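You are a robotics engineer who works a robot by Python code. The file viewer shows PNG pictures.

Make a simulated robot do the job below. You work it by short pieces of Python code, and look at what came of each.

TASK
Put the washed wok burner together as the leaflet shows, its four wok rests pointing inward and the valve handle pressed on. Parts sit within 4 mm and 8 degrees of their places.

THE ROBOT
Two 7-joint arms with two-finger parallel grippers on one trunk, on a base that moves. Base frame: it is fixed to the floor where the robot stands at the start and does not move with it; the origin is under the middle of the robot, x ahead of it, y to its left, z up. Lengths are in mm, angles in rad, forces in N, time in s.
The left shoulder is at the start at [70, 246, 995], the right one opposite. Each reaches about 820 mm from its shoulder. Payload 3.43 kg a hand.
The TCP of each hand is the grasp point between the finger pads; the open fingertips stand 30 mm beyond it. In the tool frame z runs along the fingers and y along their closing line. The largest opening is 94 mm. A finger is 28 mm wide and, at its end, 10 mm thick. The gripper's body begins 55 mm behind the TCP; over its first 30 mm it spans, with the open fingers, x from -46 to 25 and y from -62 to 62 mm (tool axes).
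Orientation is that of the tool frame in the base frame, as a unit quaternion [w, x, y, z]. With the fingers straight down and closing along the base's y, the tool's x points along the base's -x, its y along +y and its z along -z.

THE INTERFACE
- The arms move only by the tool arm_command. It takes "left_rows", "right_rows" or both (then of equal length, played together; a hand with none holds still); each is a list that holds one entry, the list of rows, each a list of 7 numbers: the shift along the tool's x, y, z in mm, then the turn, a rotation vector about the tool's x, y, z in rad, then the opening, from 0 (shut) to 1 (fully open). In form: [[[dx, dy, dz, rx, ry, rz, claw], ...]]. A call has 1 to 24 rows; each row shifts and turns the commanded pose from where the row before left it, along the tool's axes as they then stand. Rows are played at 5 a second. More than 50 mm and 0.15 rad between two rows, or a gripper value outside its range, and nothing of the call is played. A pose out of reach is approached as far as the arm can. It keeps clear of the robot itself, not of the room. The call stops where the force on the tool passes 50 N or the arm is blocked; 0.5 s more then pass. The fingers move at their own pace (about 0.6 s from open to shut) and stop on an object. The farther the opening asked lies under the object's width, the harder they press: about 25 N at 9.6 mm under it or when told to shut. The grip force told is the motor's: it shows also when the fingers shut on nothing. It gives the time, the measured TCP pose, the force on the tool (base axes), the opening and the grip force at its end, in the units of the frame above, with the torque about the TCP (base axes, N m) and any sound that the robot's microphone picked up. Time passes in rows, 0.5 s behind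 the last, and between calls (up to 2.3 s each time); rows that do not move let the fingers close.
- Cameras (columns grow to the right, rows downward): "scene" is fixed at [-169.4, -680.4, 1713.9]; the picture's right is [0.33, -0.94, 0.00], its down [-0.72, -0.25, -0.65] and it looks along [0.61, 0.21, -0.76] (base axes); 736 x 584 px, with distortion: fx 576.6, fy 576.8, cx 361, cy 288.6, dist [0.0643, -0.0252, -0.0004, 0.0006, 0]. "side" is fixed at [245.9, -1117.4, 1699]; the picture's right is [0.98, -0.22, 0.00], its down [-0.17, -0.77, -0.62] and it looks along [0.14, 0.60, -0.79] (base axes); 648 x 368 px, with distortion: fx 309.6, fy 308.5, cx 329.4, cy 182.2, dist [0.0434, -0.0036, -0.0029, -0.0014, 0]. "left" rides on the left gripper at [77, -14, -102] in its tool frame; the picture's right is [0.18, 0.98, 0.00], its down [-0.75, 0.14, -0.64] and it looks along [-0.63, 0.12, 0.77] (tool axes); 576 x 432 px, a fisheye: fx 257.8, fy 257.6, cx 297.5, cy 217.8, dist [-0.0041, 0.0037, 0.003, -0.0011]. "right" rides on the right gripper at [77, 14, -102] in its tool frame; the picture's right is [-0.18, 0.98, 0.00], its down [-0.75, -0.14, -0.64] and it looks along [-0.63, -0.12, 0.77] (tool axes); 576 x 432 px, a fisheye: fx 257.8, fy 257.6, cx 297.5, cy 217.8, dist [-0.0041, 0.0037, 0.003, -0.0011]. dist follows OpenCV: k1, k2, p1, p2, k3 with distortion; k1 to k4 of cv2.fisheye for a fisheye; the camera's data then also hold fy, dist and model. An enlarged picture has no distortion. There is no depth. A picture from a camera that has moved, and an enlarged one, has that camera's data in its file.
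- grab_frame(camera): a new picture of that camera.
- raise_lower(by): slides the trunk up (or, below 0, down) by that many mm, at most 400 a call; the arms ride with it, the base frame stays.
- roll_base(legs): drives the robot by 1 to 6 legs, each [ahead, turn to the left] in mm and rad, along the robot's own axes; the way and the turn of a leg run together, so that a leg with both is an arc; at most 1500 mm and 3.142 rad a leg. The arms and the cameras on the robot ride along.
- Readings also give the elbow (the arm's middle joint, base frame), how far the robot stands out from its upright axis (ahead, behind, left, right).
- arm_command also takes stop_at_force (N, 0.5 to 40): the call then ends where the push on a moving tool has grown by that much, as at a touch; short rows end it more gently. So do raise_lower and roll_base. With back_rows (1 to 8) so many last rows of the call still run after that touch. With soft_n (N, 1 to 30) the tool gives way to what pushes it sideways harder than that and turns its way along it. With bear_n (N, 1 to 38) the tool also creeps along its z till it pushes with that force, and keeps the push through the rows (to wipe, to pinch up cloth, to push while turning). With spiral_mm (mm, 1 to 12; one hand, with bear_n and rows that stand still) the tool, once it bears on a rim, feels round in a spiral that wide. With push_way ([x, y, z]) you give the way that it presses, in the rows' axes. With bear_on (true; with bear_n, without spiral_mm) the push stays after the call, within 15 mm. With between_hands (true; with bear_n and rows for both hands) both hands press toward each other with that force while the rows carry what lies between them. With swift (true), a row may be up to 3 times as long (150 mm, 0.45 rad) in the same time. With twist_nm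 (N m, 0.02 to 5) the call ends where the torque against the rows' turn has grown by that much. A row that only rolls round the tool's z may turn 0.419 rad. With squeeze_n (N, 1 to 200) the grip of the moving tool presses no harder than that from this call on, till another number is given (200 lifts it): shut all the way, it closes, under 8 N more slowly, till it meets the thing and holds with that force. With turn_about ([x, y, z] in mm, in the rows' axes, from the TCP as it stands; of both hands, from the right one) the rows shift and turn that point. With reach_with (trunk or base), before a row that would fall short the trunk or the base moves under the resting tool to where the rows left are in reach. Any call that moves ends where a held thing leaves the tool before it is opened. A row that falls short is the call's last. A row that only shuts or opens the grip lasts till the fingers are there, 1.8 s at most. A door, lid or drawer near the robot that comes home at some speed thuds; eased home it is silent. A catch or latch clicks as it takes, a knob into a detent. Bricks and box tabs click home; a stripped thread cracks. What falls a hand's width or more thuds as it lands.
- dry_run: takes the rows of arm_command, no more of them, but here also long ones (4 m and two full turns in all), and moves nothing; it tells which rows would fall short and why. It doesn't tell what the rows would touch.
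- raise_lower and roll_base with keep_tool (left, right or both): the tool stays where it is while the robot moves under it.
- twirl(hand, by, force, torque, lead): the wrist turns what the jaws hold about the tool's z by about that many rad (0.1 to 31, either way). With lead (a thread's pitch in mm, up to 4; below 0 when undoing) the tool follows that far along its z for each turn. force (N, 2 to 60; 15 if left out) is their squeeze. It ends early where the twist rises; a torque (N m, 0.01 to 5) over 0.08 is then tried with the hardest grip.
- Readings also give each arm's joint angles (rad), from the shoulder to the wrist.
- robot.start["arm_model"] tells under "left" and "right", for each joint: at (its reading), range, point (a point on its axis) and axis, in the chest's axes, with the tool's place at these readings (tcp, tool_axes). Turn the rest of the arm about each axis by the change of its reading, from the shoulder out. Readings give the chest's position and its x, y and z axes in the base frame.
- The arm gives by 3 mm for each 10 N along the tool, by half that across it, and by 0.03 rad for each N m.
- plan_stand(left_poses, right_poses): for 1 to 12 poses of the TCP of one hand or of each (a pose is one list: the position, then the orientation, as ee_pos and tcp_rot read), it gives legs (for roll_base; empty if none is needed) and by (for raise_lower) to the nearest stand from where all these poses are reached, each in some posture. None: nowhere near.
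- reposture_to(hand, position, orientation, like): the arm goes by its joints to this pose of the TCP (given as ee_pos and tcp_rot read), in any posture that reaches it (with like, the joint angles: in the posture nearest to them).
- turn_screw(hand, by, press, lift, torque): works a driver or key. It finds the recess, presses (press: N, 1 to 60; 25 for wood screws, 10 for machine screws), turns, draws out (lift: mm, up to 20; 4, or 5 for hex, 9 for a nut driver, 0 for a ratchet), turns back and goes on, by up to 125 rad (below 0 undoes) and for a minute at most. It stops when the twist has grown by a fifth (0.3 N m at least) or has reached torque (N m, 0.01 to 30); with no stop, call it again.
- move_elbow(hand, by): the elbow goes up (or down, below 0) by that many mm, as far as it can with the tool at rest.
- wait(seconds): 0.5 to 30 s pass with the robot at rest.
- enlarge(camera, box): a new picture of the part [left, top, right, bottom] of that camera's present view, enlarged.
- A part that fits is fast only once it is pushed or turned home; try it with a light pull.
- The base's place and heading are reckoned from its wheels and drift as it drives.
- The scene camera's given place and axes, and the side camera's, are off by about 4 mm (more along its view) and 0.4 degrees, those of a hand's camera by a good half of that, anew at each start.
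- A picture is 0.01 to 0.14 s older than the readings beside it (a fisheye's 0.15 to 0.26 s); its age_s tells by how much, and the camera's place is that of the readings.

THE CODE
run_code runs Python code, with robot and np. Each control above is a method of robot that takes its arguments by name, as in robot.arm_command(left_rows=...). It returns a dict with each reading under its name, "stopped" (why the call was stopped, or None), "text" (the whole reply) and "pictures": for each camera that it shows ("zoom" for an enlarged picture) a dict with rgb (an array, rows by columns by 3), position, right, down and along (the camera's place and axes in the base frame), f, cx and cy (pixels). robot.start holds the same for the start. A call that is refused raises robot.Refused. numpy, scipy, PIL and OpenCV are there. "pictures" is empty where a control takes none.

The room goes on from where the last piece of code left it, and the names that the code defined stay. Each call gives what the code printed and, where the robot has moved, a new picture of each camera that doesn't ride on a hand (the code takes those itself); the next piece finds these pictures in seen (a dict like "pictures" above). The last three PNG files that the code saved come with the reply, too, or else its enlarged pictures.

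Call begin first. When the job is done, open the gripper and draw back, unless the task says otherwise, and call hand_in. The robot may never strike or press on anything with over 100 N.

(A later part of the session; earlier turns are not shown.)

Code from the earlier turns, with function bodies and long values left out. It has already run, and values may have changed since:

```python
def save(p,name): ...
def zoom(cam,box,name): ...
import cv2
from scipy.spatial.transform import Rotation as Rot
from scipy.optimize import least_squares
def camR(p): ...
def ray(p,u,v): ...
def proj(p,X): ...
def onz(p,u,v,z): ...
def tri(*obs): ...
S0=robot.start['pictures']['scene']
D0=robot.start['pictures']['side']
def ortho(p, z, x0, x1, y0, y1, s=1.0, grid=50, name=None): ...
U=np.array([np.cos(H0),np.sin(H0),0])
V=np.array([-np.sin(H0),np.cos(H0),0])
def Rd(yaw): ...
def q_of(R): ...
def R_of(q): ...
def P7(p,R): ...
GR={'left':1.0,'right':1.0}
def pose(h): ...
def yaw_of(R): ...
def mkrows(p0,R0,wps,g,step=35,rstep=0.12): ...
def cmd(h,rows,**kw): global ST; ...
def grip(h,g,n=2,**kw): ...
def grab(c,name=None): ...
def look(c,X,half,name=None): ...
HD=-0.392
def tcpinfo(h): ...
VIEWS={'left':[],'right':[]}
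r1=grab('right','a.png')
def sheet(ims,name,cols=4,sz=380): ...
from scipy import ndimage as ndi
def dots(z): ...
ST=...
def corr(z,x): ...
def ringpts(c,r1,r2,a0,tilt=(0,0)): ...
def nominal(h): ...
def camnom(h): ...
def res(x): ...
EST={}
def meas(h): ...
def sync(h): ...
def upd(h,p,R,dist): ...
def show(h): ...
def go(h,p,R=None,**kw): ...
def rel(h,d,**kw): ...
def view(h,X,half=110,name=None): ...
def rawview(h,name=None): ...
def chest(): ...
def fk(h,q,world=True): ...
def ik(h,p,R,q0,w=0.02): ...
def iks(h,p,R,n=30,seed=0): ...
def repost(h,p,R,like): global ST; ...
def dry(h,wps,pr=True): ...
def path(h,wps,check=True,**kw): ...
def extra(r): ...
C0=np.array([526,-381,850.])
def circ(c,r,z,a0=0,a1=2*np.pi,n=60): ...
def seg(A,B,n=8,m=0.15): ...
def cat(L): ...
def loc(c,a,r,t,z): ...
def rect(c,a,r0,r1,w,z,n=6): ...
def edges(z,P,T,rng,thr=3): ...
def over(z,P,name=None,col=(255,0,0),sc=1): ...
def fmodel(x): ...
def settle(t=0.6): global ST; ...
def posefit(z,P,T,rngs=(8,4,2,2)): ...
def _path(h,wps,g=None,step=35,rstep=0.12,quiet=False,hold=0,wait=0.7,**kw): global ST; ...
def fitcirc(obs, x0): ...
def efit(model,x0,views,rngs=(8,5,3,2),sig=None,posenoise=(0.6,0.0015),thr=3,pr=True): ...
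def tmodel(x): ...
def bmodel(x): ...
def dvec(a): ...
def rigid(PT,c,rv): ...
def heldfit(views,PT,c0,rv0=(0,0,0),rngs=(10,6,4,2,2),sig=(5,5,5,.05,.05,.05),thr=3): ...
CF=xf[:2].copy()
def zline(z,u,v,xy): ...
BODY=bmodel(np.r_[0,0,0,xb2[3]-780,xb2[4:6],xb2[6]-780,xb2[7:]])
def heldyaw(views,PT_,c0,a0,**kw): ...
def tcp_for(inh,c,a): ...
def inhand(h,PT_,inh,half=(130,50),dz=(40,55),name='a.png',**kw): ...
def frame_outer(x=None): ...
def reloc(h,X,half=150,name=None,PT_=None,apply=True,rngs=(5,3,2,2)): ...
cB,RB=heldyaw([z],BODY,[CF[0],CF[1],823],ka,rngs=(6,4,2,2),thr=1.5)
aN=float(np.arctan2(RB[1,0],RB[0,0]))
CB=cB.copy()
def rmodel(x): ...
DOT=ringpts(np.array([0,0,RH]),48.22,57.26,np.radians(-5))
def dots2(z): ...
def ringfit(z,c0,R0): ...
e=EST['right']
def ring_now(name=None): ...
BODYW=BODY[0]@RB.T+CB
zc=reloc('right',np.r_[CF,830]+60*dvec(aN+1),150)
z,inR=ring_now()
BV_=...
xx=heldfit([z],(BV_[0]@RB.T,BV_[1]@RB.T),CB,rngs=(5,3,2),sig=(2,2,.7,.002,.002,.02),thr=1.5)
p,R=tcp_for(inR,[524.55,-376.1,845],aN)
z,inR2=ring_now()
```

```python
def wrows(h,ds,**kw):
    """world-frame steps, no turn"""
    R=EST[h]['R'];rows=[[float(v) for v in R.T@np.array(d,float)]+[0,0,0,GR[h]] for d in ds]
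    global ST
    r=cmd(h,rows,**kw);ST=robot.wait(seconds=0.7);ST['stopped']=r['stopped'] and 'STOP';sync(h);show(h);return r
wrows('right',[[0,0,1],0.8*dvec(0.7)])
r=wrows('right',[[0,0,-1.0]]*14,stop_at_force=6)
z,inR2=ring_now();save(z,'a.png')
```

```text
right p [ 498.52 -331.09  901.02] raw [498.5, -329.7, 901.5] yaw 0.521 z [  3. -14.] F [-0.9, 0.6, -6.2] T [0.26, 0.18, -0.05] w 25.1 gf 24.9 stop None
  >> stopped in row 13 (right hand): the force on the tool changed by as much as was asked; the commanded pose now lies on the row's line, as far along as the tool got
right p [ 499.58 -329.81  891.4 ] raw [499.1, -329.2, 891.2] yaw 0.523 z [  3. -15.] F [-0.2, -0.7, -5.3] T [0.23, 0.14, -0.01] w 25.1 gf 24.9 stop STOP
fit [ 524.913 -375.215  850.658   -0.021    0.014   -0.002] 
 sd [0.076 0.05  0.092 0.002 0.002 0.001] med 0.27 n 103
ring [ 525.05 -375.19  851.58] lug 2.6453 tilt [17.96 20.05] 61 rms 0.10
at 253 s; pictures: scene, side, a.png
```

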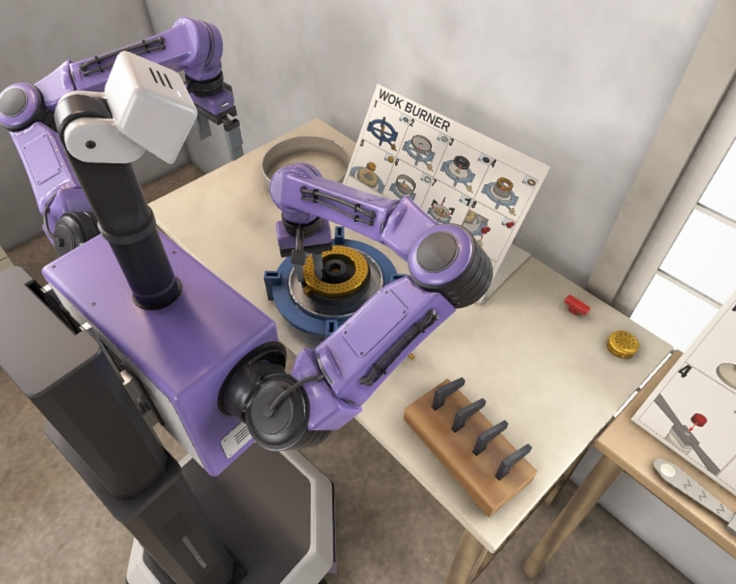

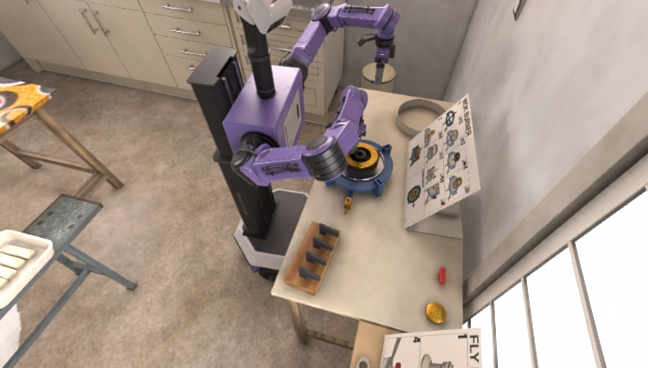

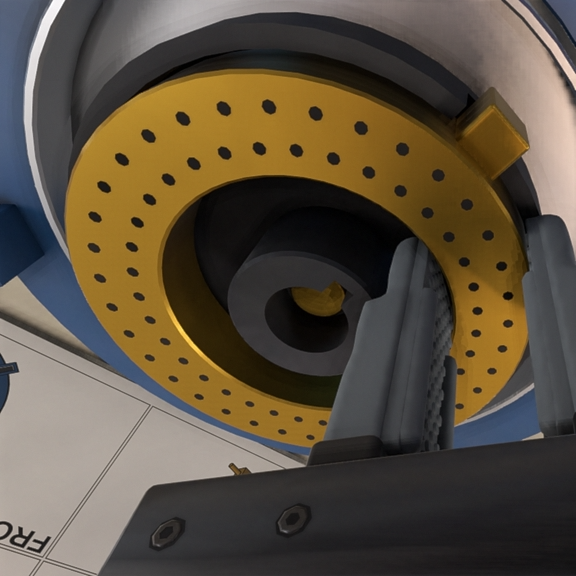

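```python
wrows('right',[[0,0,0.5]])
grip('right',0.0,n=3,squeeze_n=6)
grip('right',0.33,n=3,squeeze_n=200)
settle();sync('right')
rel('right',[0,0,25],step=5)
go('right',[535,-380,975],HD,g=0.8)
zc=reloc('right',C0,apply=True)
z=view('right',[CF[0],CF[1],870],100)
c,R=ringfit(z,np.r_[CB[:2],849.5],Rot.from_rotvec([0,0,aN]).as_matrix())
sheet([zc,z],'a.png',2,576)
```

```text
right p [ 499.58 -329.81  891.4 ] raw [499.1, -329.2, 891.2] yaw 0.523 z [  3. -15.] F [0.0, -0.2, -6.4] T [0.28, 0.16, 0.01] w 25.1 gf 24.9 stop None
right p [ 499.58 -329.81  891.4 ] raw [499.6, -329.2, 891.9] yaw 0.523 z [  3. -15.] F [-1.2, -1.1, -4.5] T [-0.01, 0.07, -0.05] w 25.4 gf 5.8 stop None
right p [ 499.58 -329.81  891.4 ] raw [499.4, -330.0, 891.7] yaw 0.523 z [  3. -15.] F [-0.4, 0.0, -0.1] T [0.02, 0.0, 0.01] w 31.4 gf 0.1 stop None
right p [ 499.88 -329.86  917.1 ] raw [500.2, -329.2, 916.6] yaw 0.521 z [  2. -14.] F [0.2, 0.7, 0.3] T [-0.02, -0.01, 0.01] w 31.4 gf 0.0 stop None
right p [ 534.59 -380.51  975.48] raw [534.7, -380.2, 976.0] yaw -0.392 z [ 2. -1.] F [0.4, 0.5, 0.6] T [-0.01, 0.0, -0.02] w 74.7 gf 0.1 stop None
  reloc d [-0.33 -0.84  0.01] [-0.85 -2.69 -0.34]
fit [ 525.199 -375.78   847.993   -0.009   -0.018   -0.006] 
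 sd [0.064 0.06  0.137 0.004 0.004 0.001] med 0.23 n 118
ring [ 525.2  -375.7   849.31] lug 2.6441 tilt [-1.19 -1.07] 72 rms 0.08
at 261 s; pictures: scene, side, a.png
```

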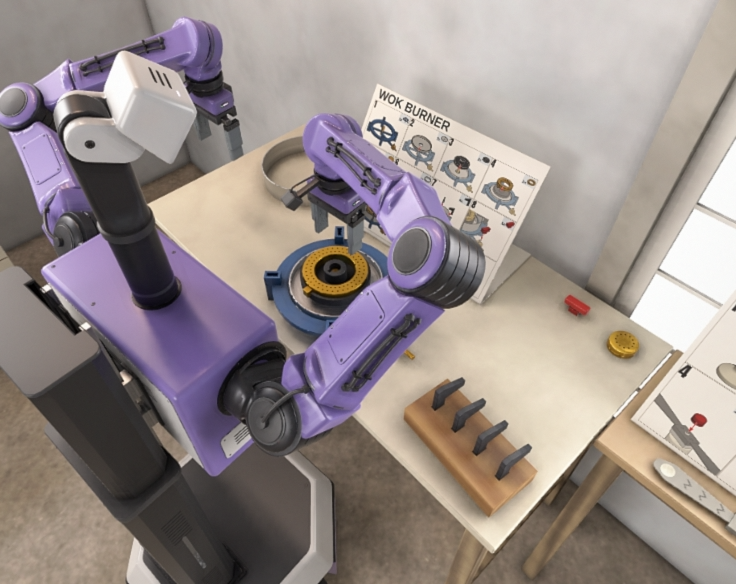

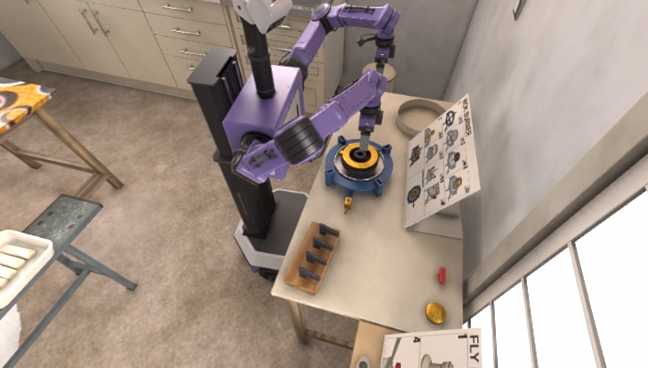

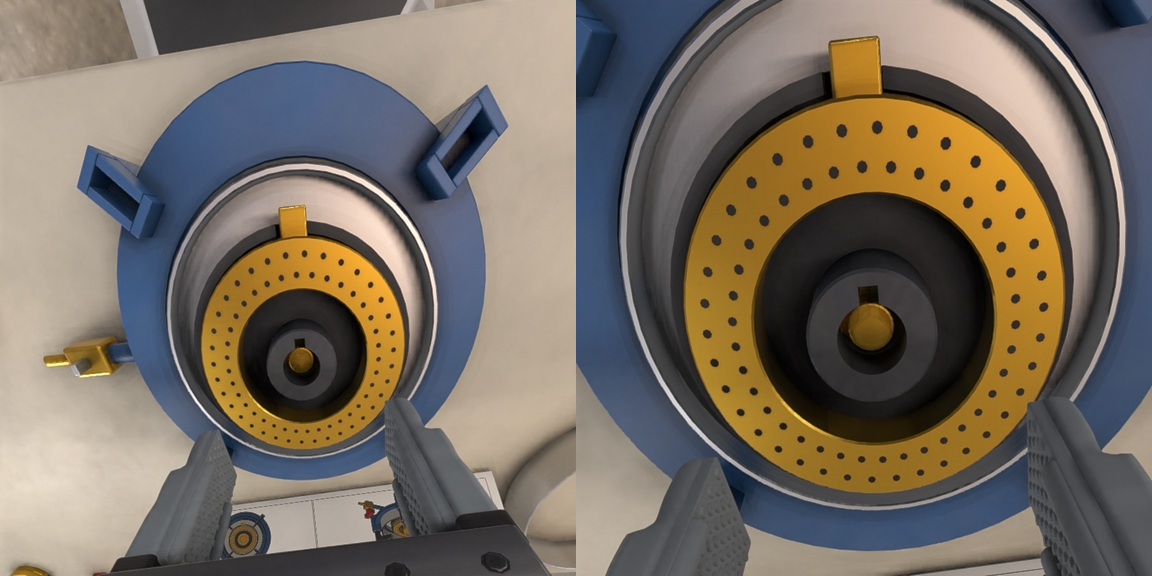

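```python
def Rt_(yaw,tilt):
    # tilt>0: fingers lean forward (toward dvec(yaw))
    return Rd(yaw)@Rot.from_rotvec([0,-tilt,0]).as_matrix()
print(Rt_(0,0.2)[:,2])
path('right',[([480,-600,975],HD),([530,-830,940],Rt_(-0.7,0.15))])
cv1=view('right',[590,-930,800],45,'a.png');hv1=view('right',[650,-841,800],45,'b.png');w1=rawview('right','c.png')
```

```text
[ 0.2   0.   -0.98]
right p [ 530.96 -829.02  939.08] raw [532.3, -827.7, 938.8] yaw -0.698 z [110. -96.] F [0.4, -0.2, -0.3] T [-0.01, -0.01, 0.0] w 74.7 gf 0.0 stop None
at 265 s; pictures: scene, side, a.png, b.png, c.png
```

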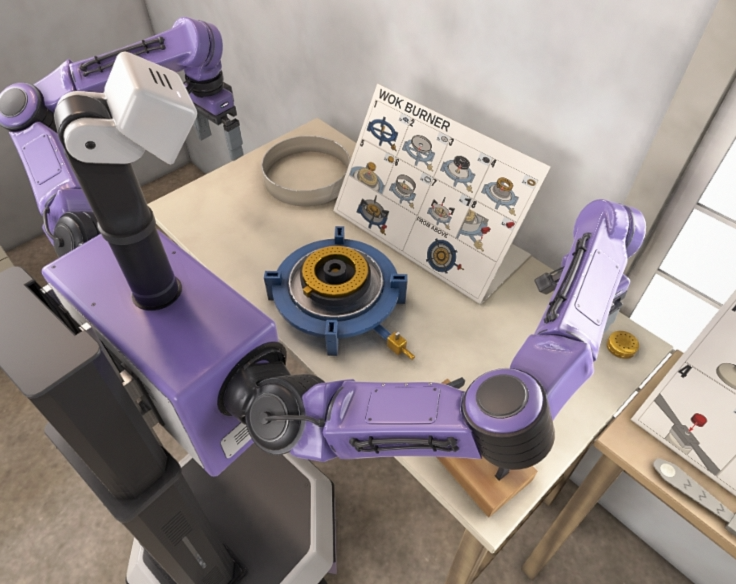

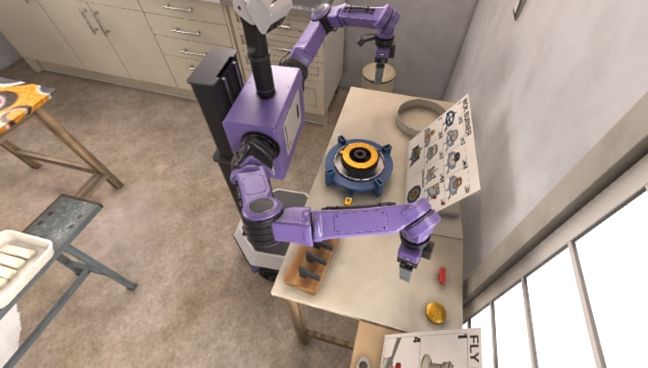

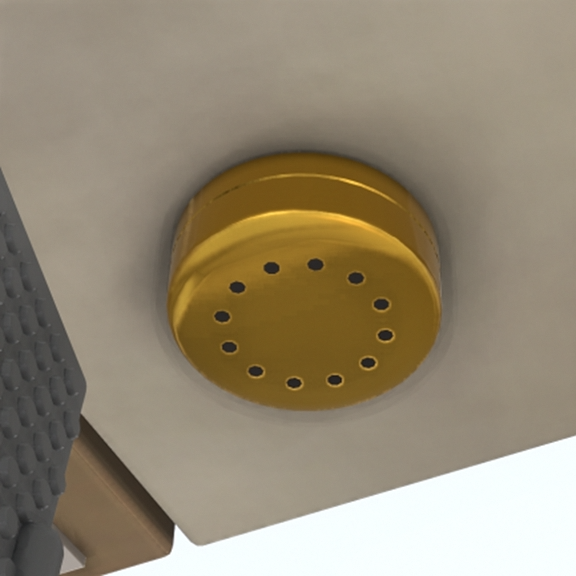

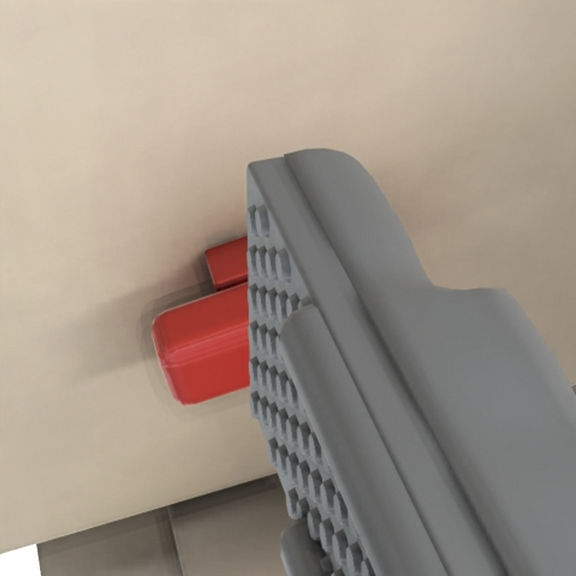

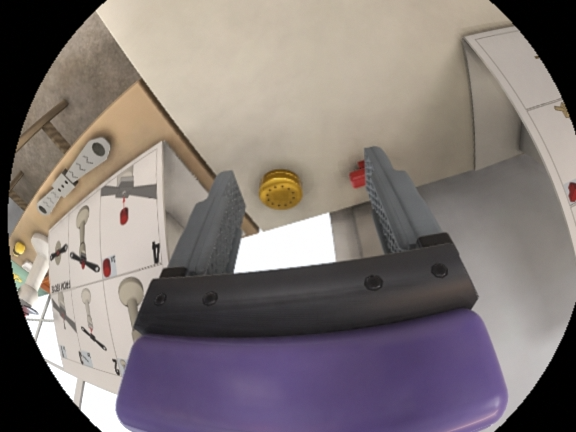

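```python
def uvz(P): return np.array([(P[:2]-CF)@U[:2],(P[:2]-CF)@V[:2],P[2]])
A=tri((w1,163,142),(r1,180,115),(S0,632,422));print('fan BL',A,uvz(A[0]))
B=tri((S0,632,422),(D0,386,336));print('fan BL fixed',B,uvz(B[0]))
o,d=ray(D0,481,329);o1,d1=ray(S0,632,422);_,d2=ray(S0,736,290);n=np.cross(d1,d2);t=(o1-o)@n/(d@n);print('fan TL',o+t*d,uvz(o+t*d))
go('right',[570,-880,900],Rt_(-0.6,0.2),g=0.9)
cv2_=view('right',[590,-930,800],50);hv2=view('right',[650,-841,800],45)
go('right',[620,-820,900],Rt_(-0.5,0.25))
cv3=view('right',[590,-930,800],50);hv3=view('right',[650,-841,800],45)
sheet([cv2_,cv3,hv2,hv3],'a.png',2,576)
```

```text
fan BL (array([ 442.08, -963.68,  782.83]), [2.3, 3.5, 4.1]) [ 205.95 -556.43  782.83]
fan BL fixed (array([ 435.42, -964.51,  795.14]), [1.1, 1.1]) [ 200.48 -560.31  795.14]
fan TL [  574.12 -1032.41  1027.65] [ 354.79 -554.48 1027.65]
right p [ 570.34 -879.41  899.04] raw [570.4, -877.5, 898.8] yaw -0.601 z [ 164. -111.] F [-0.1, 0.7, 0.0] T [-0.01, -0.01, 0.03] w 84.8 gf 0.1 stop None
right p [ 620.44 -819.29  900.41] raw [621.4, -818.2, 899.9] yaw -0.500 z [ 220. -117.] F [-0.7, -0.2, -0.4] T [-0.02, 0.0, -0.01] w 84.8 gf 0.0 stop None
at 269 s; pictures: scene, side, a.png
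```

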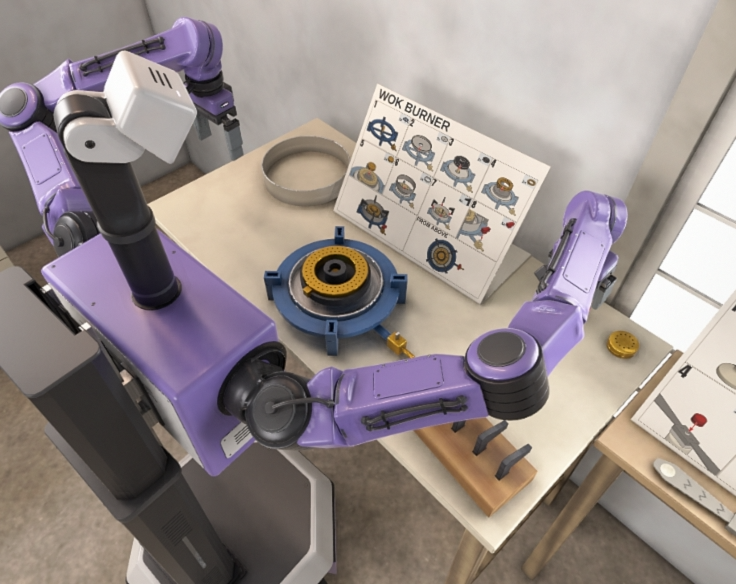

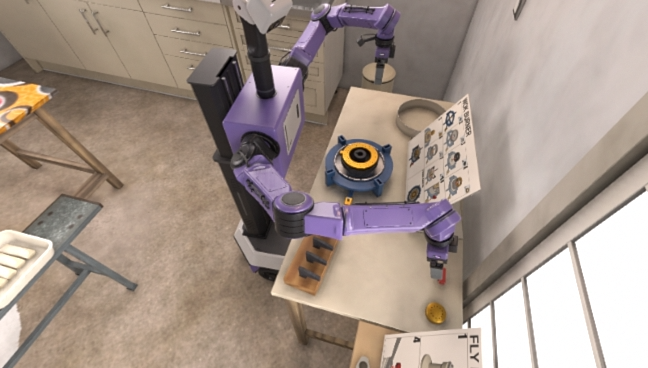

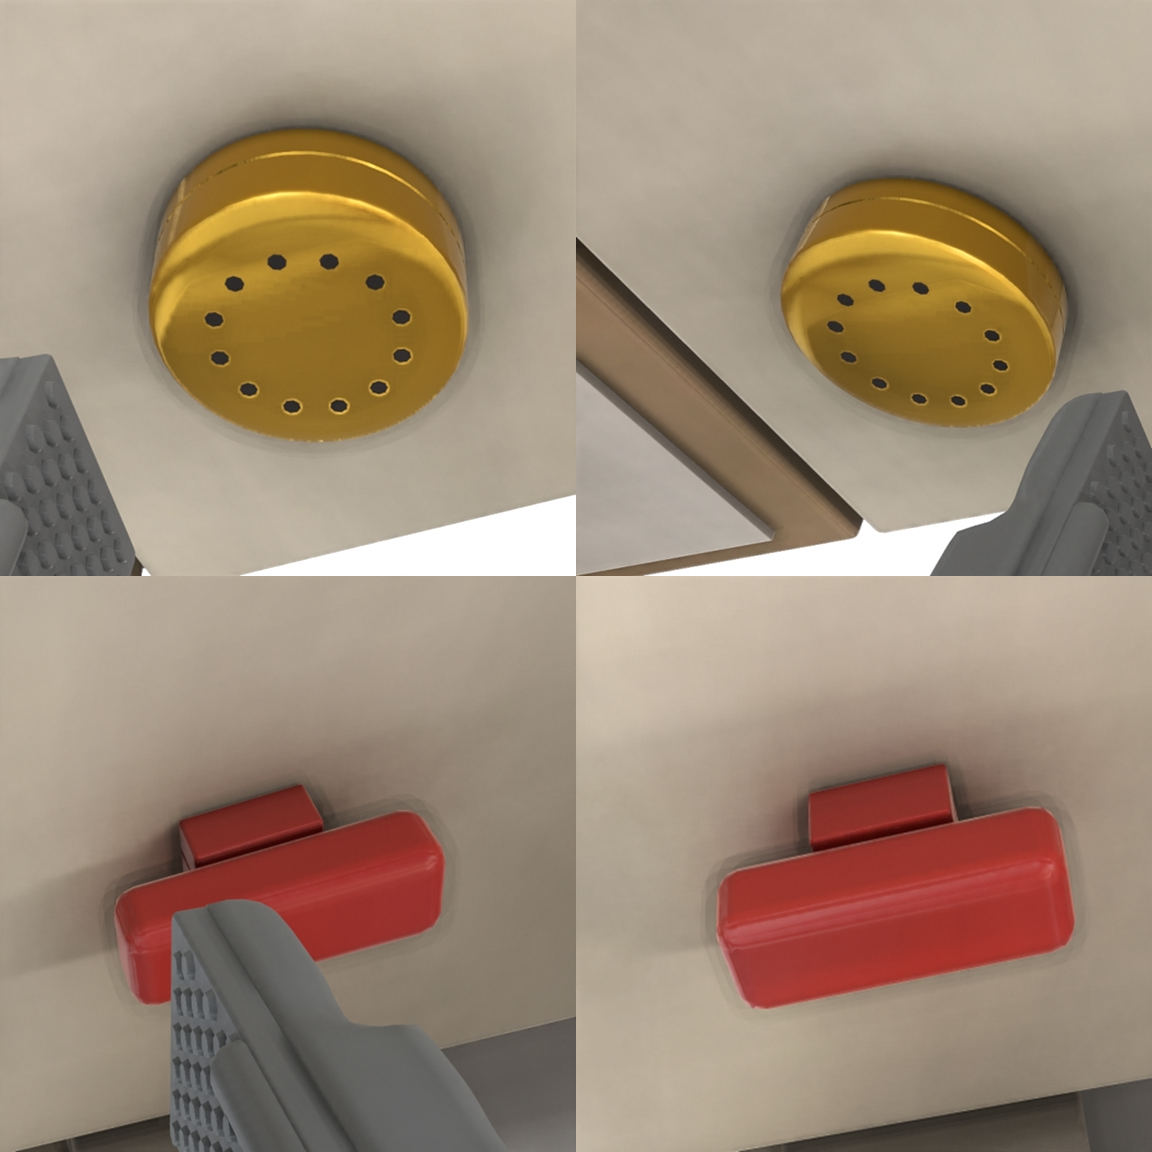

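```python
def capdots(z):
    im=z['rgb'].astype(np.float32);r=im[...,0];k=cv2.getStructuringElement(cv2.MORPH_ELLIPSE,(41,41))
    y=np.clip(im[...,0]-im[...,2],0,255);yb=cv2.morphologyEx(y,cv2.MORPH_CLOSE,k)
    m=(y<0.35*yb)&(yb>60)&(r<90);lab,n=ndi.label(m);out=[]
    for i in range(1,n+1):
        yy,xx=np.nonzero(lab==i)
        if 25<len(xx)<1200 and np.ptp(xx)<45 and np.ptp(yy)<45: out.append((xx.mean(),yy.mean()))
    return np.array(out)
CV=[cv1,cv2_,cv3]
for z in CV: z['d']=capdots(z);print(len(z['d']))
X,e_=tri(*[(z,*z['d'].mean(0)) for z in CV]);print(X,e_)
def f(x):
    a=x[4]+np.arange(12)*np.pi/6;M=np.c_[x[0]+x[3]*np.cos(a),x[1]+x[3]*np.sin(a),x[2]+0*a];o=[]
    for i,z in enumerate(CV):
        d=x[5+6*i:11+6*i];uv=proj(corr(z,d),M);D=z['d'][:,None]-uv[None];j=np.linalg.norm(D,axis=2).argmin(1)
        o+=[D[np.arange(len(j)),j].ravel()/0.3,d[:3]/0.6,d[3:]/0.0015]
    return np.concatenate(o)
best=min([least_squares(f,np.r_[X,17,a,np.zeros(18)],x_scale='jac') for a in (0,0.17,0.35)],key=lambda s:s.cost);xc=best.x[:5];print(xc,best.cost)
CVc=[corr(z,best.x[5+6*i:11+6*i]) for i,z in enumerate(CV)]
sheet([over(z,np.r_[circ(xc,28,779.5)[0],circ(xc,28,789.5)[0],circ(xc,28,xc[2]-4)[0]]) for z in CVc],'a.png',3,576)
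```

```text
12
12
12
[ 592.44 -933.15  803.27] [0.6, 0.4, 0.3]
[ 593.04 -933.83  802.7    15.93   -0.01] 3.45322208309152
at 269 s; pictures: a.png
```

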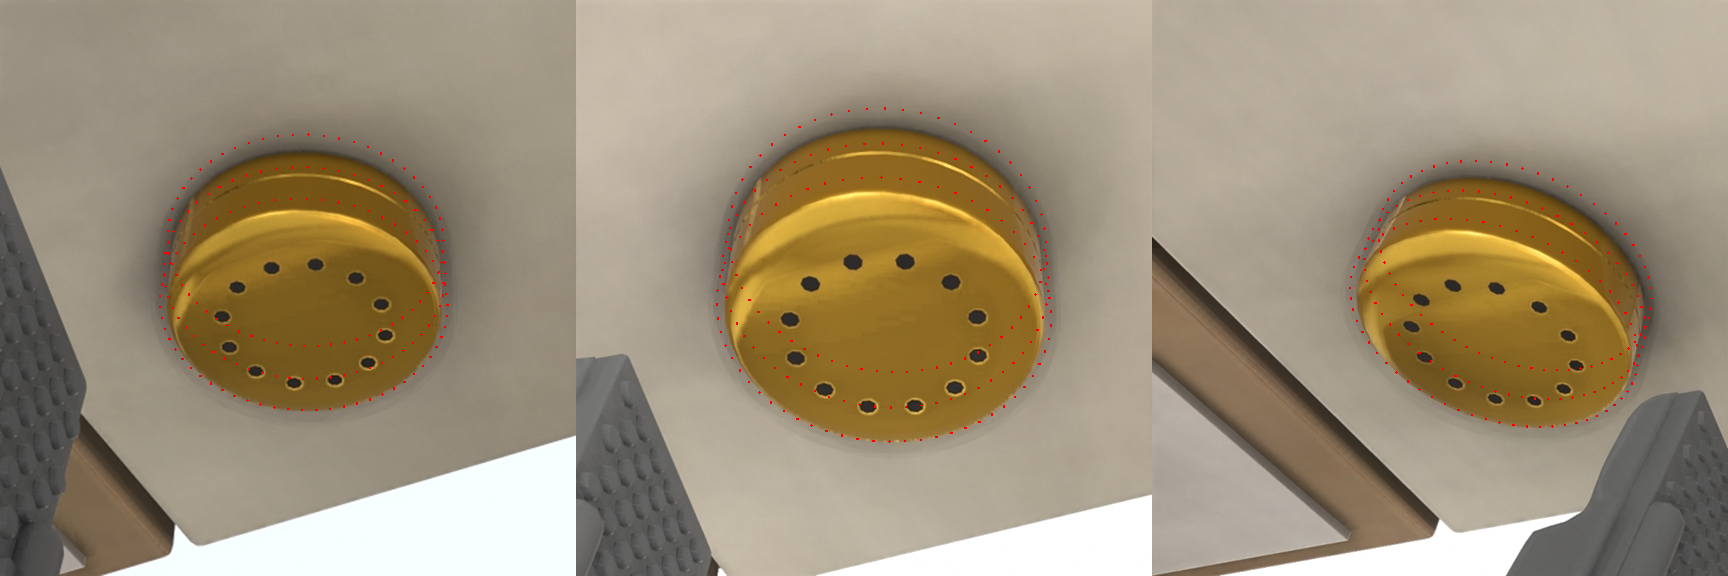

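```python
Rc_=Rt_(-0.6,0.2)
def capgrasp(c): return np.r_[c[:2],795]-23*Rc_[:,2]
pg=capgrasp(xc)
go('right',pg+[-5,8,60],Rc_,g=0.78,step=25)
go('right',pg+[0,0,25],Rc_,step=8,stop_at_force=4)
print(ST['right_joint angles'])
CD=np.c_[15.93*np.cos(np.arange(12)*np.pi/6),15.93*np.sin(np.arange(12)*np.pi/6),np.full(12,23.2)]
def capfit(z,c0,R0,free=True):
    d=capdots(z);x=np.r_[c0,0,0,0]
    x[:2]+=(onz(z,*d.mean(0),c0[2]+23.2)-c0)[:2] if len(d)==12 else 0
    def f(x):
        uv=proj(z,CD@(Rot.from_rotvec(x[3:]).as_matrix()@R0).T+x[:3]);D=d[:,None]-uv[None];j=np.linalg.norm(D,axis=2).argmin(1)
        return np.r_[D[np.arange(len(j)),j].ravel()/0.3,x[3:5]/(0.03 if free else 0.002)]
    s=min([least_squares(f,x+[0,0,0,0,0,a],x_scale='jac',loss='soft_l1') for a in (0,0.17,-0.17)],key=lambda s:s.cost);x=s.x
    R=Rot.from_rotvec(x[3:]).as_matrix()@R0;print('cap',x[:3],'tilt',R[:2,2]*1000,len(d),'cost %.1f'%s.cost);return x[:3],R
z=view('right',np.r_[xc[:2],798],70,'a.png')
cc,RC=capfit(z,np.r_[xc[:2],779.5],np.eye(3),False)
```

```text
right p [ 584.07 -924.4   877.82] raw [583.6, -924.3, 877.8] yaw -0.599 z [ 165. -113.] F [-0.2, -0.7, -0.2] T [0.01, 0.0, 0.02] w 73.5 gf 0.0 stop None
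right p [ 589.3  -931.19  843.11] raw [588.9, -930.6, 844.0] yaw -0.600 z [ 165. -113.] F [0.3, -0.1, 0.1] T [0.01, 0.01, 0.0] w 73.5 gf 0.0 stop None
[1.873, 0.789, 0.979, 0.738, -0.723, -1.524, 0.52]
cap [ 593.88 -933.4   779.49] tilt [ 0.66 -0.42] 12 cost 0.8
at 274 s; pictures: scene, side, a.png
```

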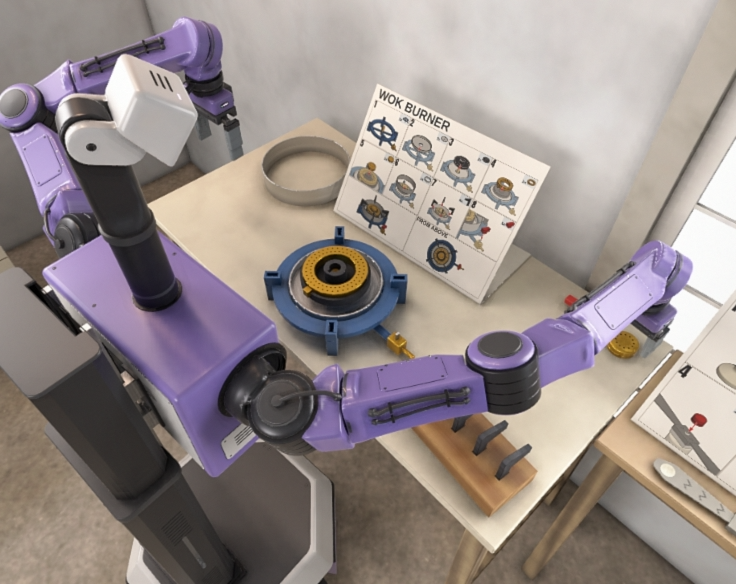

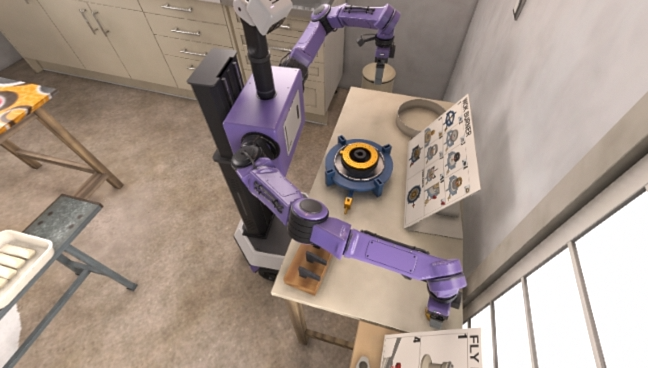

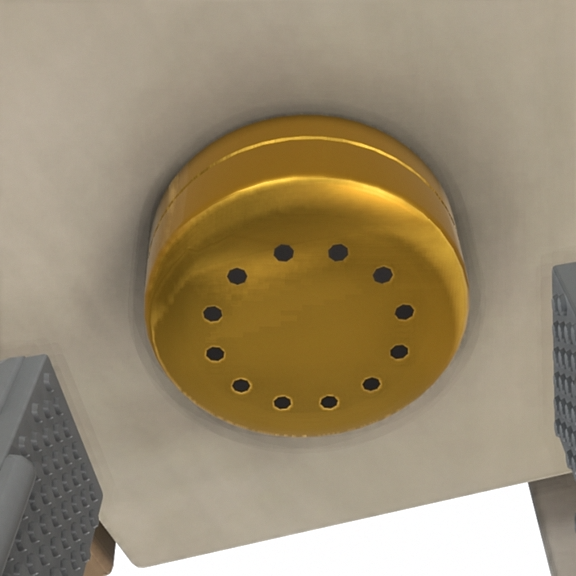

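```python
pg=capgrasp(cc)+[0,0,-0.7]
go('right',pg,Rc_,step=5,stop_at_force=4)
grip('right',0.0,n=4);settle();show('right')
rel('right',[-2,3,30],step=6)
e=EST['right'];z=view('right',cc+[-2,3,50],75,'a.png')
c,R=capfit(z,cc+[-2,3,30],RC)
inC=(e['R'].T@(c-e['p']),e['R'].T@R);print(inC[0])
```

```text
right p [ 590.   -931.06  816.79] raw [589.6, -930.9, 817.5] yaw -0.600 z [ 165. -113.] F [-0.1, -0.8, 0.0] T [0.02, -0.03, -0.02] w 73.5 gf 0.1 stop None
right p [ 590.   -931.06  816.79] raw [589.8, -931.2, 817.8] yaw -0.600 z [ 165. -113.] F [-0.2, 0.0, -0.8] T [-0.02, 0.02, 0.02] w 53.1 gf 25.2 stop None
right p [ 590.   -931.06  816.79] raw [589.8, -931.2, 817.8] yaw -0.600 z [ 165. -113.] F [0.4, 0.6, 0.3] T [-0.04, 0.05, -0.01] w 53.1 gf 24.6 stop None
right p [ 588.   -928.79  846.7 ] raw [588.2, -929.8, 847.2] yaw -0.600 z [ 165. -112.] F [-0.8, 0.2, -2.0] T [-0.03, 0.04, -0.01] w 53.1 gf 24.8 stop None
cap [ 591.42 -931.05  808.26] tilt [-2.15 -3.45] 12 cost 0.3
[ 3.64  0.05 38.48]
at 280 s; pictures: scene, side, a.png
```

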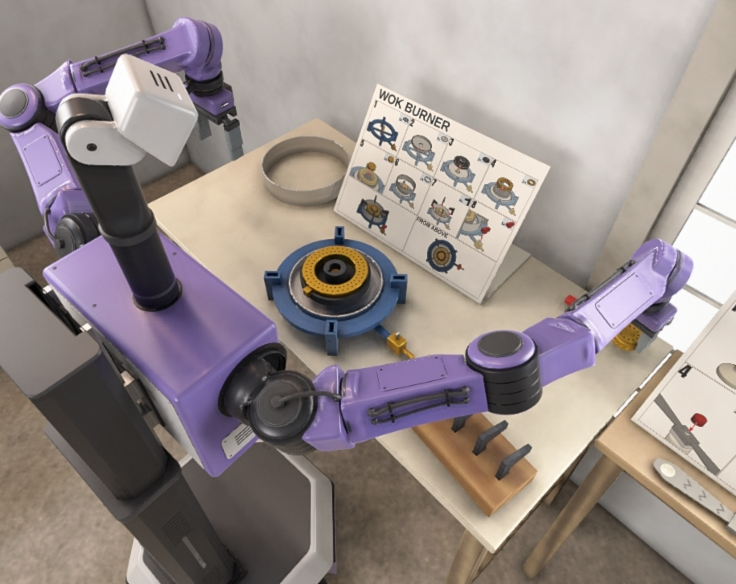

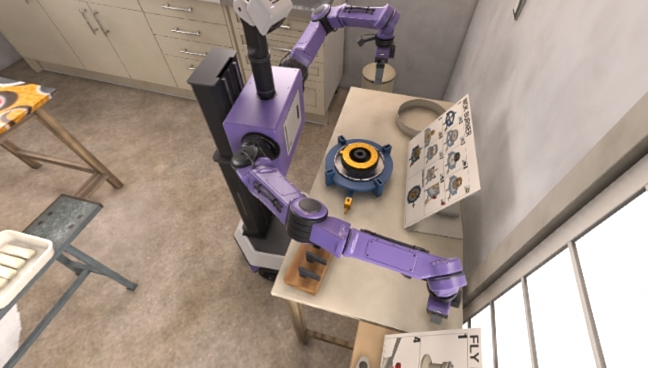

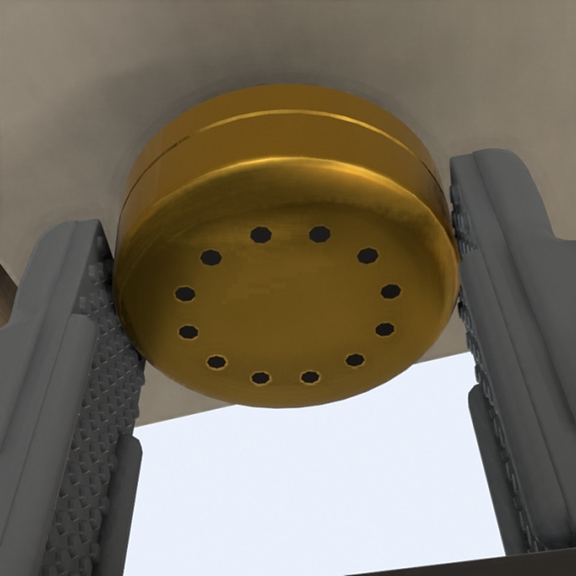

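```python
zr=[v for v in VIEWS['right'] if abs(v['tcp'][2]-975.5)<1.5 and abs(v['tcp'][0]-534.3)<1.5][-1]
cRing,RRing=ringfit(zr,np.r_[CB[:2],849.5],Rot.from_rotvec([0,0,aN]).as_matrix())
HUB=cat([circ([0,0],21.7,54.7,n=40),circ([0,0],11.65,54.7,0.45,5.9,n=24)])
xx=heldfit([zr],(HUB[0]@RB.T,HUB[1]@RB.T),CB,rngs=(4,3,2),sig=(2,2,.3,.001,.001,.001),thr=1.5)
HB=xx[:2].copy()
p,R=tcp_for(inC,[HB[0],HB[1],895],0.2)
path('right',[([545,-850,900],None),([470,-700,965],None),(p*[1,1,0]+[0,0,965],R)],step=30)
p,R=tcp_for(inC,[HB[0],HB[1],882],0.2)
go('right',p,R,step=8)
def reloc_ring(h,half=120,name=None):
    z=view(h,cRing+[0,0,22],half);d=dots2(z);W=DOT@RRing.T+cRing;x=np.zeros(6)
    for tol in (8,3,1.2):
        D=np.linalg.norm(d[:,None]-proj(corr(z,x),W)[None],axis=2);j=D.argmin(1);k=D.min(1)<tol
        s=least_squares(lambda x:np.r_[(proj(corr(z,x),W[j[k]])-d[k]).ravel()/0.15,x[:3]/2,x[3:]/0.003],x,loss='soft_l1',x_scale='jac');x=s.x
    zc=corr(z,x);dR=camR(zc).T@camR(z);e=EST[h];pn=zc['position']+dR@(e['p']-z['position'])
    print('  reloc ring d',pn-e['p'],Rot.from_matrix(dR).as_rotvec()*1000,k.sum());e['p']=pn;e['R']=dR@e['R'];e['v']=0.05
    if name: over(zc,W,name)
    return zc
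reloc_ring('right',name='a.png')
e=EST['right'];z=view('right',e['p']+e['R']@inC[0]+[0,0,20],60,'b.png')
c,R=capfit(z,e['p']+e['R']@inC[0],e['R']@inC[1]);print(HB)
```

```text
fit [ 525.199 -375.78   847.993   -0.009   -0.018   -0.006] 
 sd [0.064 0.06  0.137 0.004 0.004 0.001] med 0.23 n 118
ring [ 525.2  -375.7   849.31] lug 2.6441 tilt [-1.19 -1.07] 72 rms 0.08
fit [ 524.66  -376.229  822.748   -0.      -0.      -0.   ] 
 sd [0.116 0.094 0.26  0.001 0.001 0.001] med 0.24 n 64
right p [ 521.36 -376.29  966.46] raw [521.4, -375.4, 967.3] yaw 0.129 z [198.  24.] F [-0.3, 0.1, -0.8] T [0.0, 0.0, 0.05] w 52.7 gf 25.0 stop None
right p [ 520.57 -376.34  920.95] raw [521.0, -375.4, 922.3] yaw 0.129 z [198.  23.] F [-0.6, 0.9, -0.8] T [-0.03, 0.01, -0.01] w 52.7 gf 25.2 stop None
  reloc ring d [ 0.54 -0.48 -0.41] [ 2.46 -1.17 -1.62] 44
cap [ 525.1  -376.22  882.2 ] tilt [-0.43 -6.51] 14 cost 646.2
[ 524.66 -376.23]
at 288 s; pictures: scene, side, a.png, b.png
```

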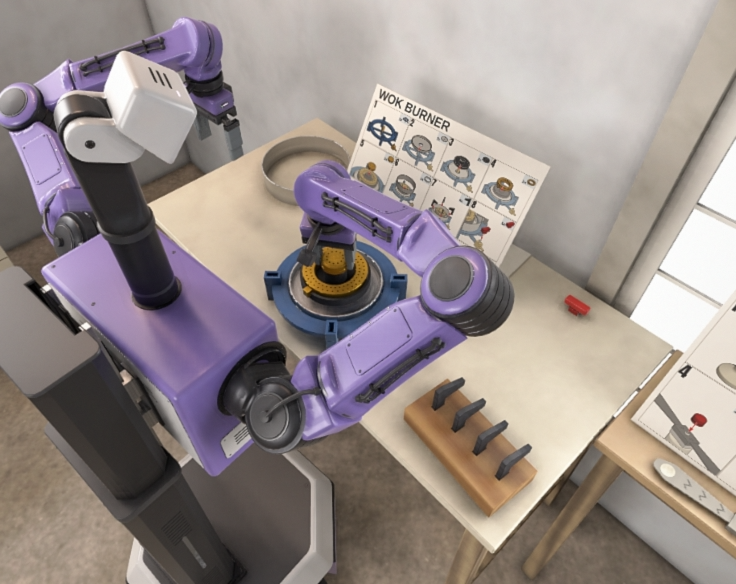

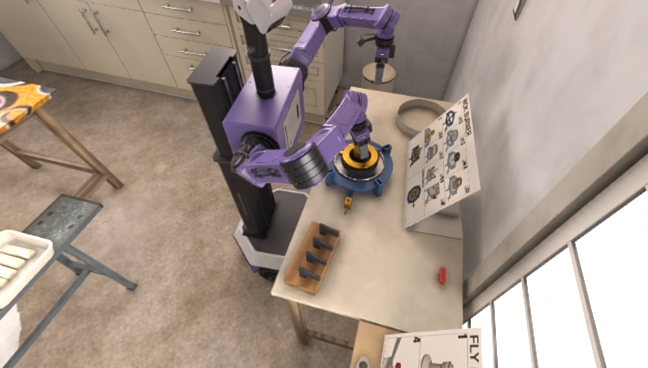

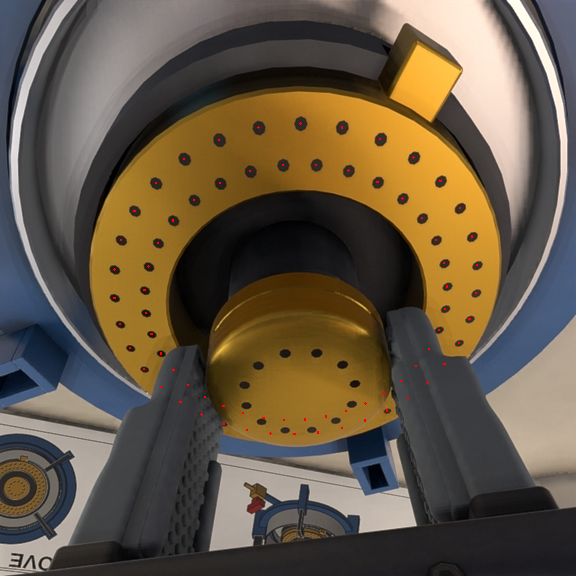

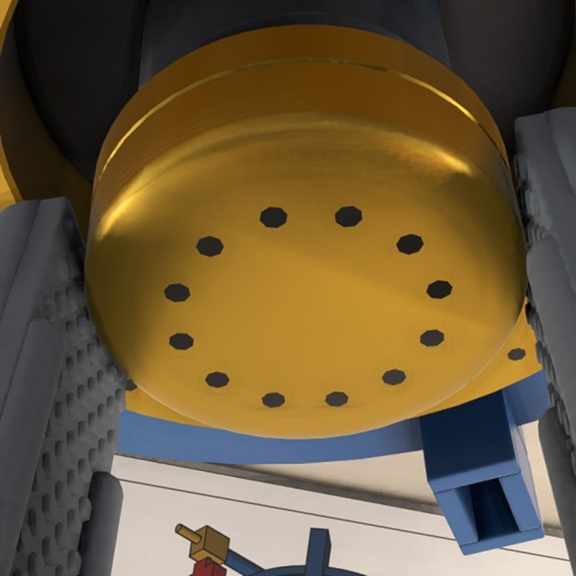

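```python
d=np.r_[HB-c[:2],0]
wrows('right',[d+[0,0,-1],[0,0,-1]])
wrows('right',[[0,0,-1.0]]*18,stop_at_force=5)
reloc_ring('right',name='a.png')
e=EST['right'];z=view('right',e['p']+e['R']@inC[0]+[0,0,20],60,'b.png')
c,R=capfit(z,e['p']+e['R']@inC[0],e['R']@inC[1]);print(HB)
```

```text
right p [ 520.34 -376.62  918.18] raw [520.9, -375.3, 917.2] yaw 0.128 z [198.  25.] F [0.1, -0.4, -2.1] T [0.02, 0.01, 0.01] w 52.7 gf 25.2 stop None
  >> stopped in row 16 (right hand): the force on the tool changed by as much as was asked; the commanded pose now lies on the row's line, as far along as the tool got
right p [ 520.74 -376.9   906.54] raw [520.6, -376.6, 907.5] yaw 0.129 z [197.  24.] F [-0.5, -0.2, 0.5] T [-0.04, -0.01, 0.0] w 52.7 gf 25.0 stop STOP
  reloc ring d [-0.51 -0.58 -0.18] [ 0.94 -2.84 -1.96] 57
cap [ 530.22 -375.58  880.76] tilt [-462.26  -36.85] 30 cost 4769.5
[ 524.66 -376.23]
at 294 s; pictures: scene, side, a.png, b.png
```

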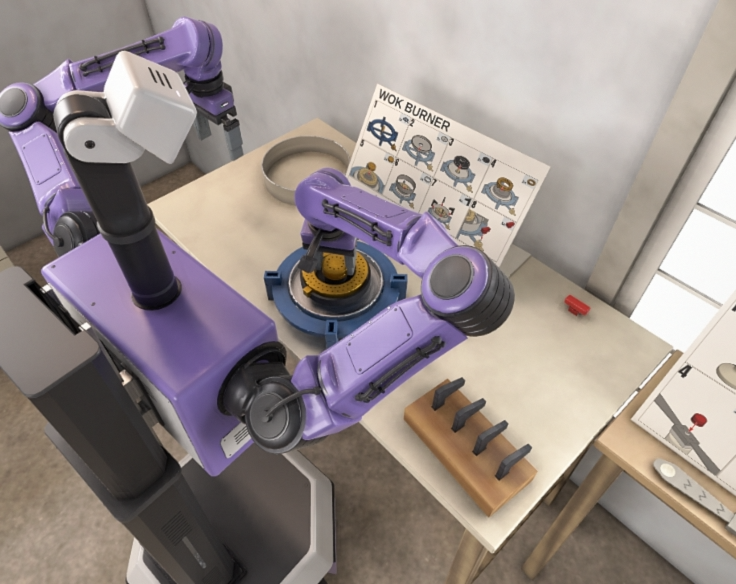

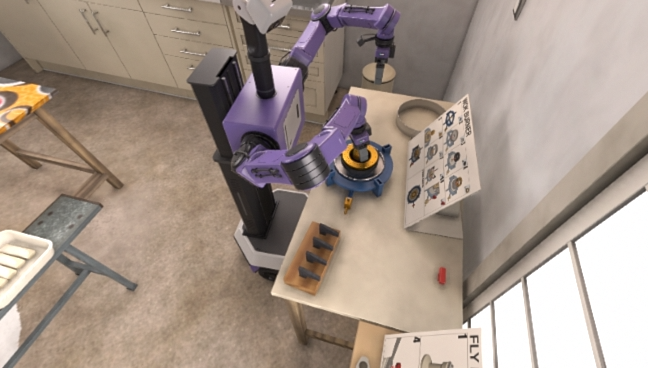

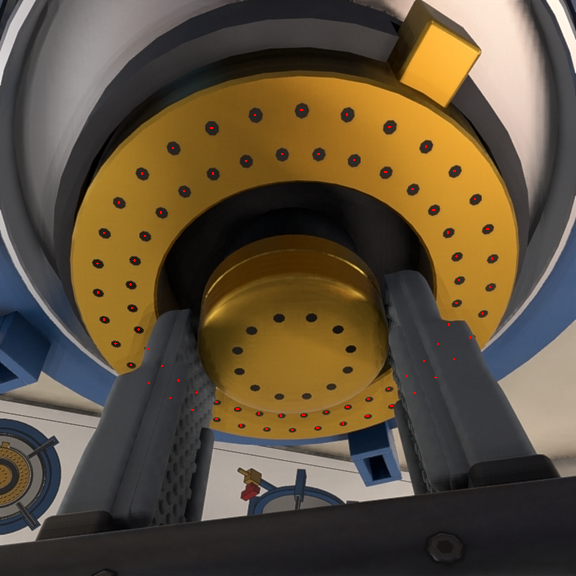

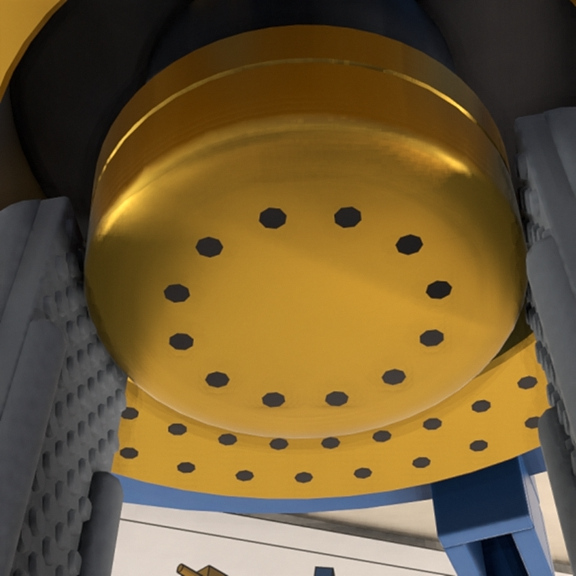

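```python
grip('right',0.68,n=3);settle();sync('right')
rel('right',[0,0,30],step=8)
go('right',[540,-385,960],HD,g=1.0)
reloc_ring('right')
z=view('right',[HB[0],HB[1],891],26,'a.png')
_cd=capdots
def capdots(z):
    d=_cd(z)
    if 'capc' in z:
        P=np.array([onz(z,u,v,z['capc'][2]) for u,v in d]);d=d[np.linalg.norm(P[:,:2]-z['capc'][:2],axis=1)<22]
    return d
z['capc']=np.r_[HB,891]
c,R=capfit(z,np.r_[HB,868],np.eye(3))
go('right',[450,-720,1000],HD)
WV=[]
for yaw,p in [(-0.39,[820,-130,960]),(0.3,[860,-110,950]),(-1.0,[790,-120,930])]:
    try: go('left',p,yaw,rstep=0.14)
    except RuntimeError as e: print(e);continue
    WV.append(view('left',[860,-185,810],135))
sheet(WV,'b.png',3,576)
```

```text
right p [ 520.22 -377.47  906.35] raw [520.7, -376.5, 907.4] yaw 0.127 z [200.  24.] F [0.1, -0.3, 0.1] T [0.01, 0.03, -0.01] w 64.1 gf 0.0 stop None
right p [ 519.84 -376.78  936.49] raw [519.1, -376.2, 936.5] yaw 0.130 z [198.  24.] F [0.5, -0.4, 0.1] T [0.04, 0.0, 0.03] w 64.1 gf 0.1 stop None
right p [ 540.3  -384.61  959.64] raw [540.3, -385.1, 960.4] yaw -0.389 z [ 2. -2.] F [0.5, -0.9, -0.8] T [-0.01, -0.03, 0.01] w 94.2 gf 0.1 stop None
  reloc ring d [-0.21 -0.11  0.38] [-2.18 -2.79  0.24] 72
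cap [ 524.79 -376.63  868.42] tilt [-1.73 -1.51] 10 cost 0.1
right p [ 450.15 -720.1  1001.13] raw [451.8, -719.9, 1000.9] yaw -0.394 z [-5. -1.] F [0.8, 0.5, -1.2] T [0.02, -0.01, 0.0] w 94.2 gf 0.1 stop None
left p [ 819.48 -129.74  958.79] raw [819.4, -130.3, 957.7] yaw -0.393 z [ 1. -3.] F [0.1, 0.9, 0.2] T [0.0, -0.02, -0.03] w 94.1 gf 0.1 stop None
left p [ 860.28 -109.39  950.  ] raw [860.5, -109.2, 949.8] yaw 0.301 z [-0.  3.] F [0.7, -0.6, 0.6] T [-0.01, 0.01, -0.02] w 94.1 gf 0.1 stop None
left p [ 789.15 -119.79  930.53] raw [789.7, -119.9, 931.2] yaw -1.000 z [ 2. -0.] F [0.2, 0.3, 0.1] T [-0.01, 0.01, -0.01] w 94.1 gf 0.1 stop None
at 311 s; pictures: scene, side, a.png, b.png
```

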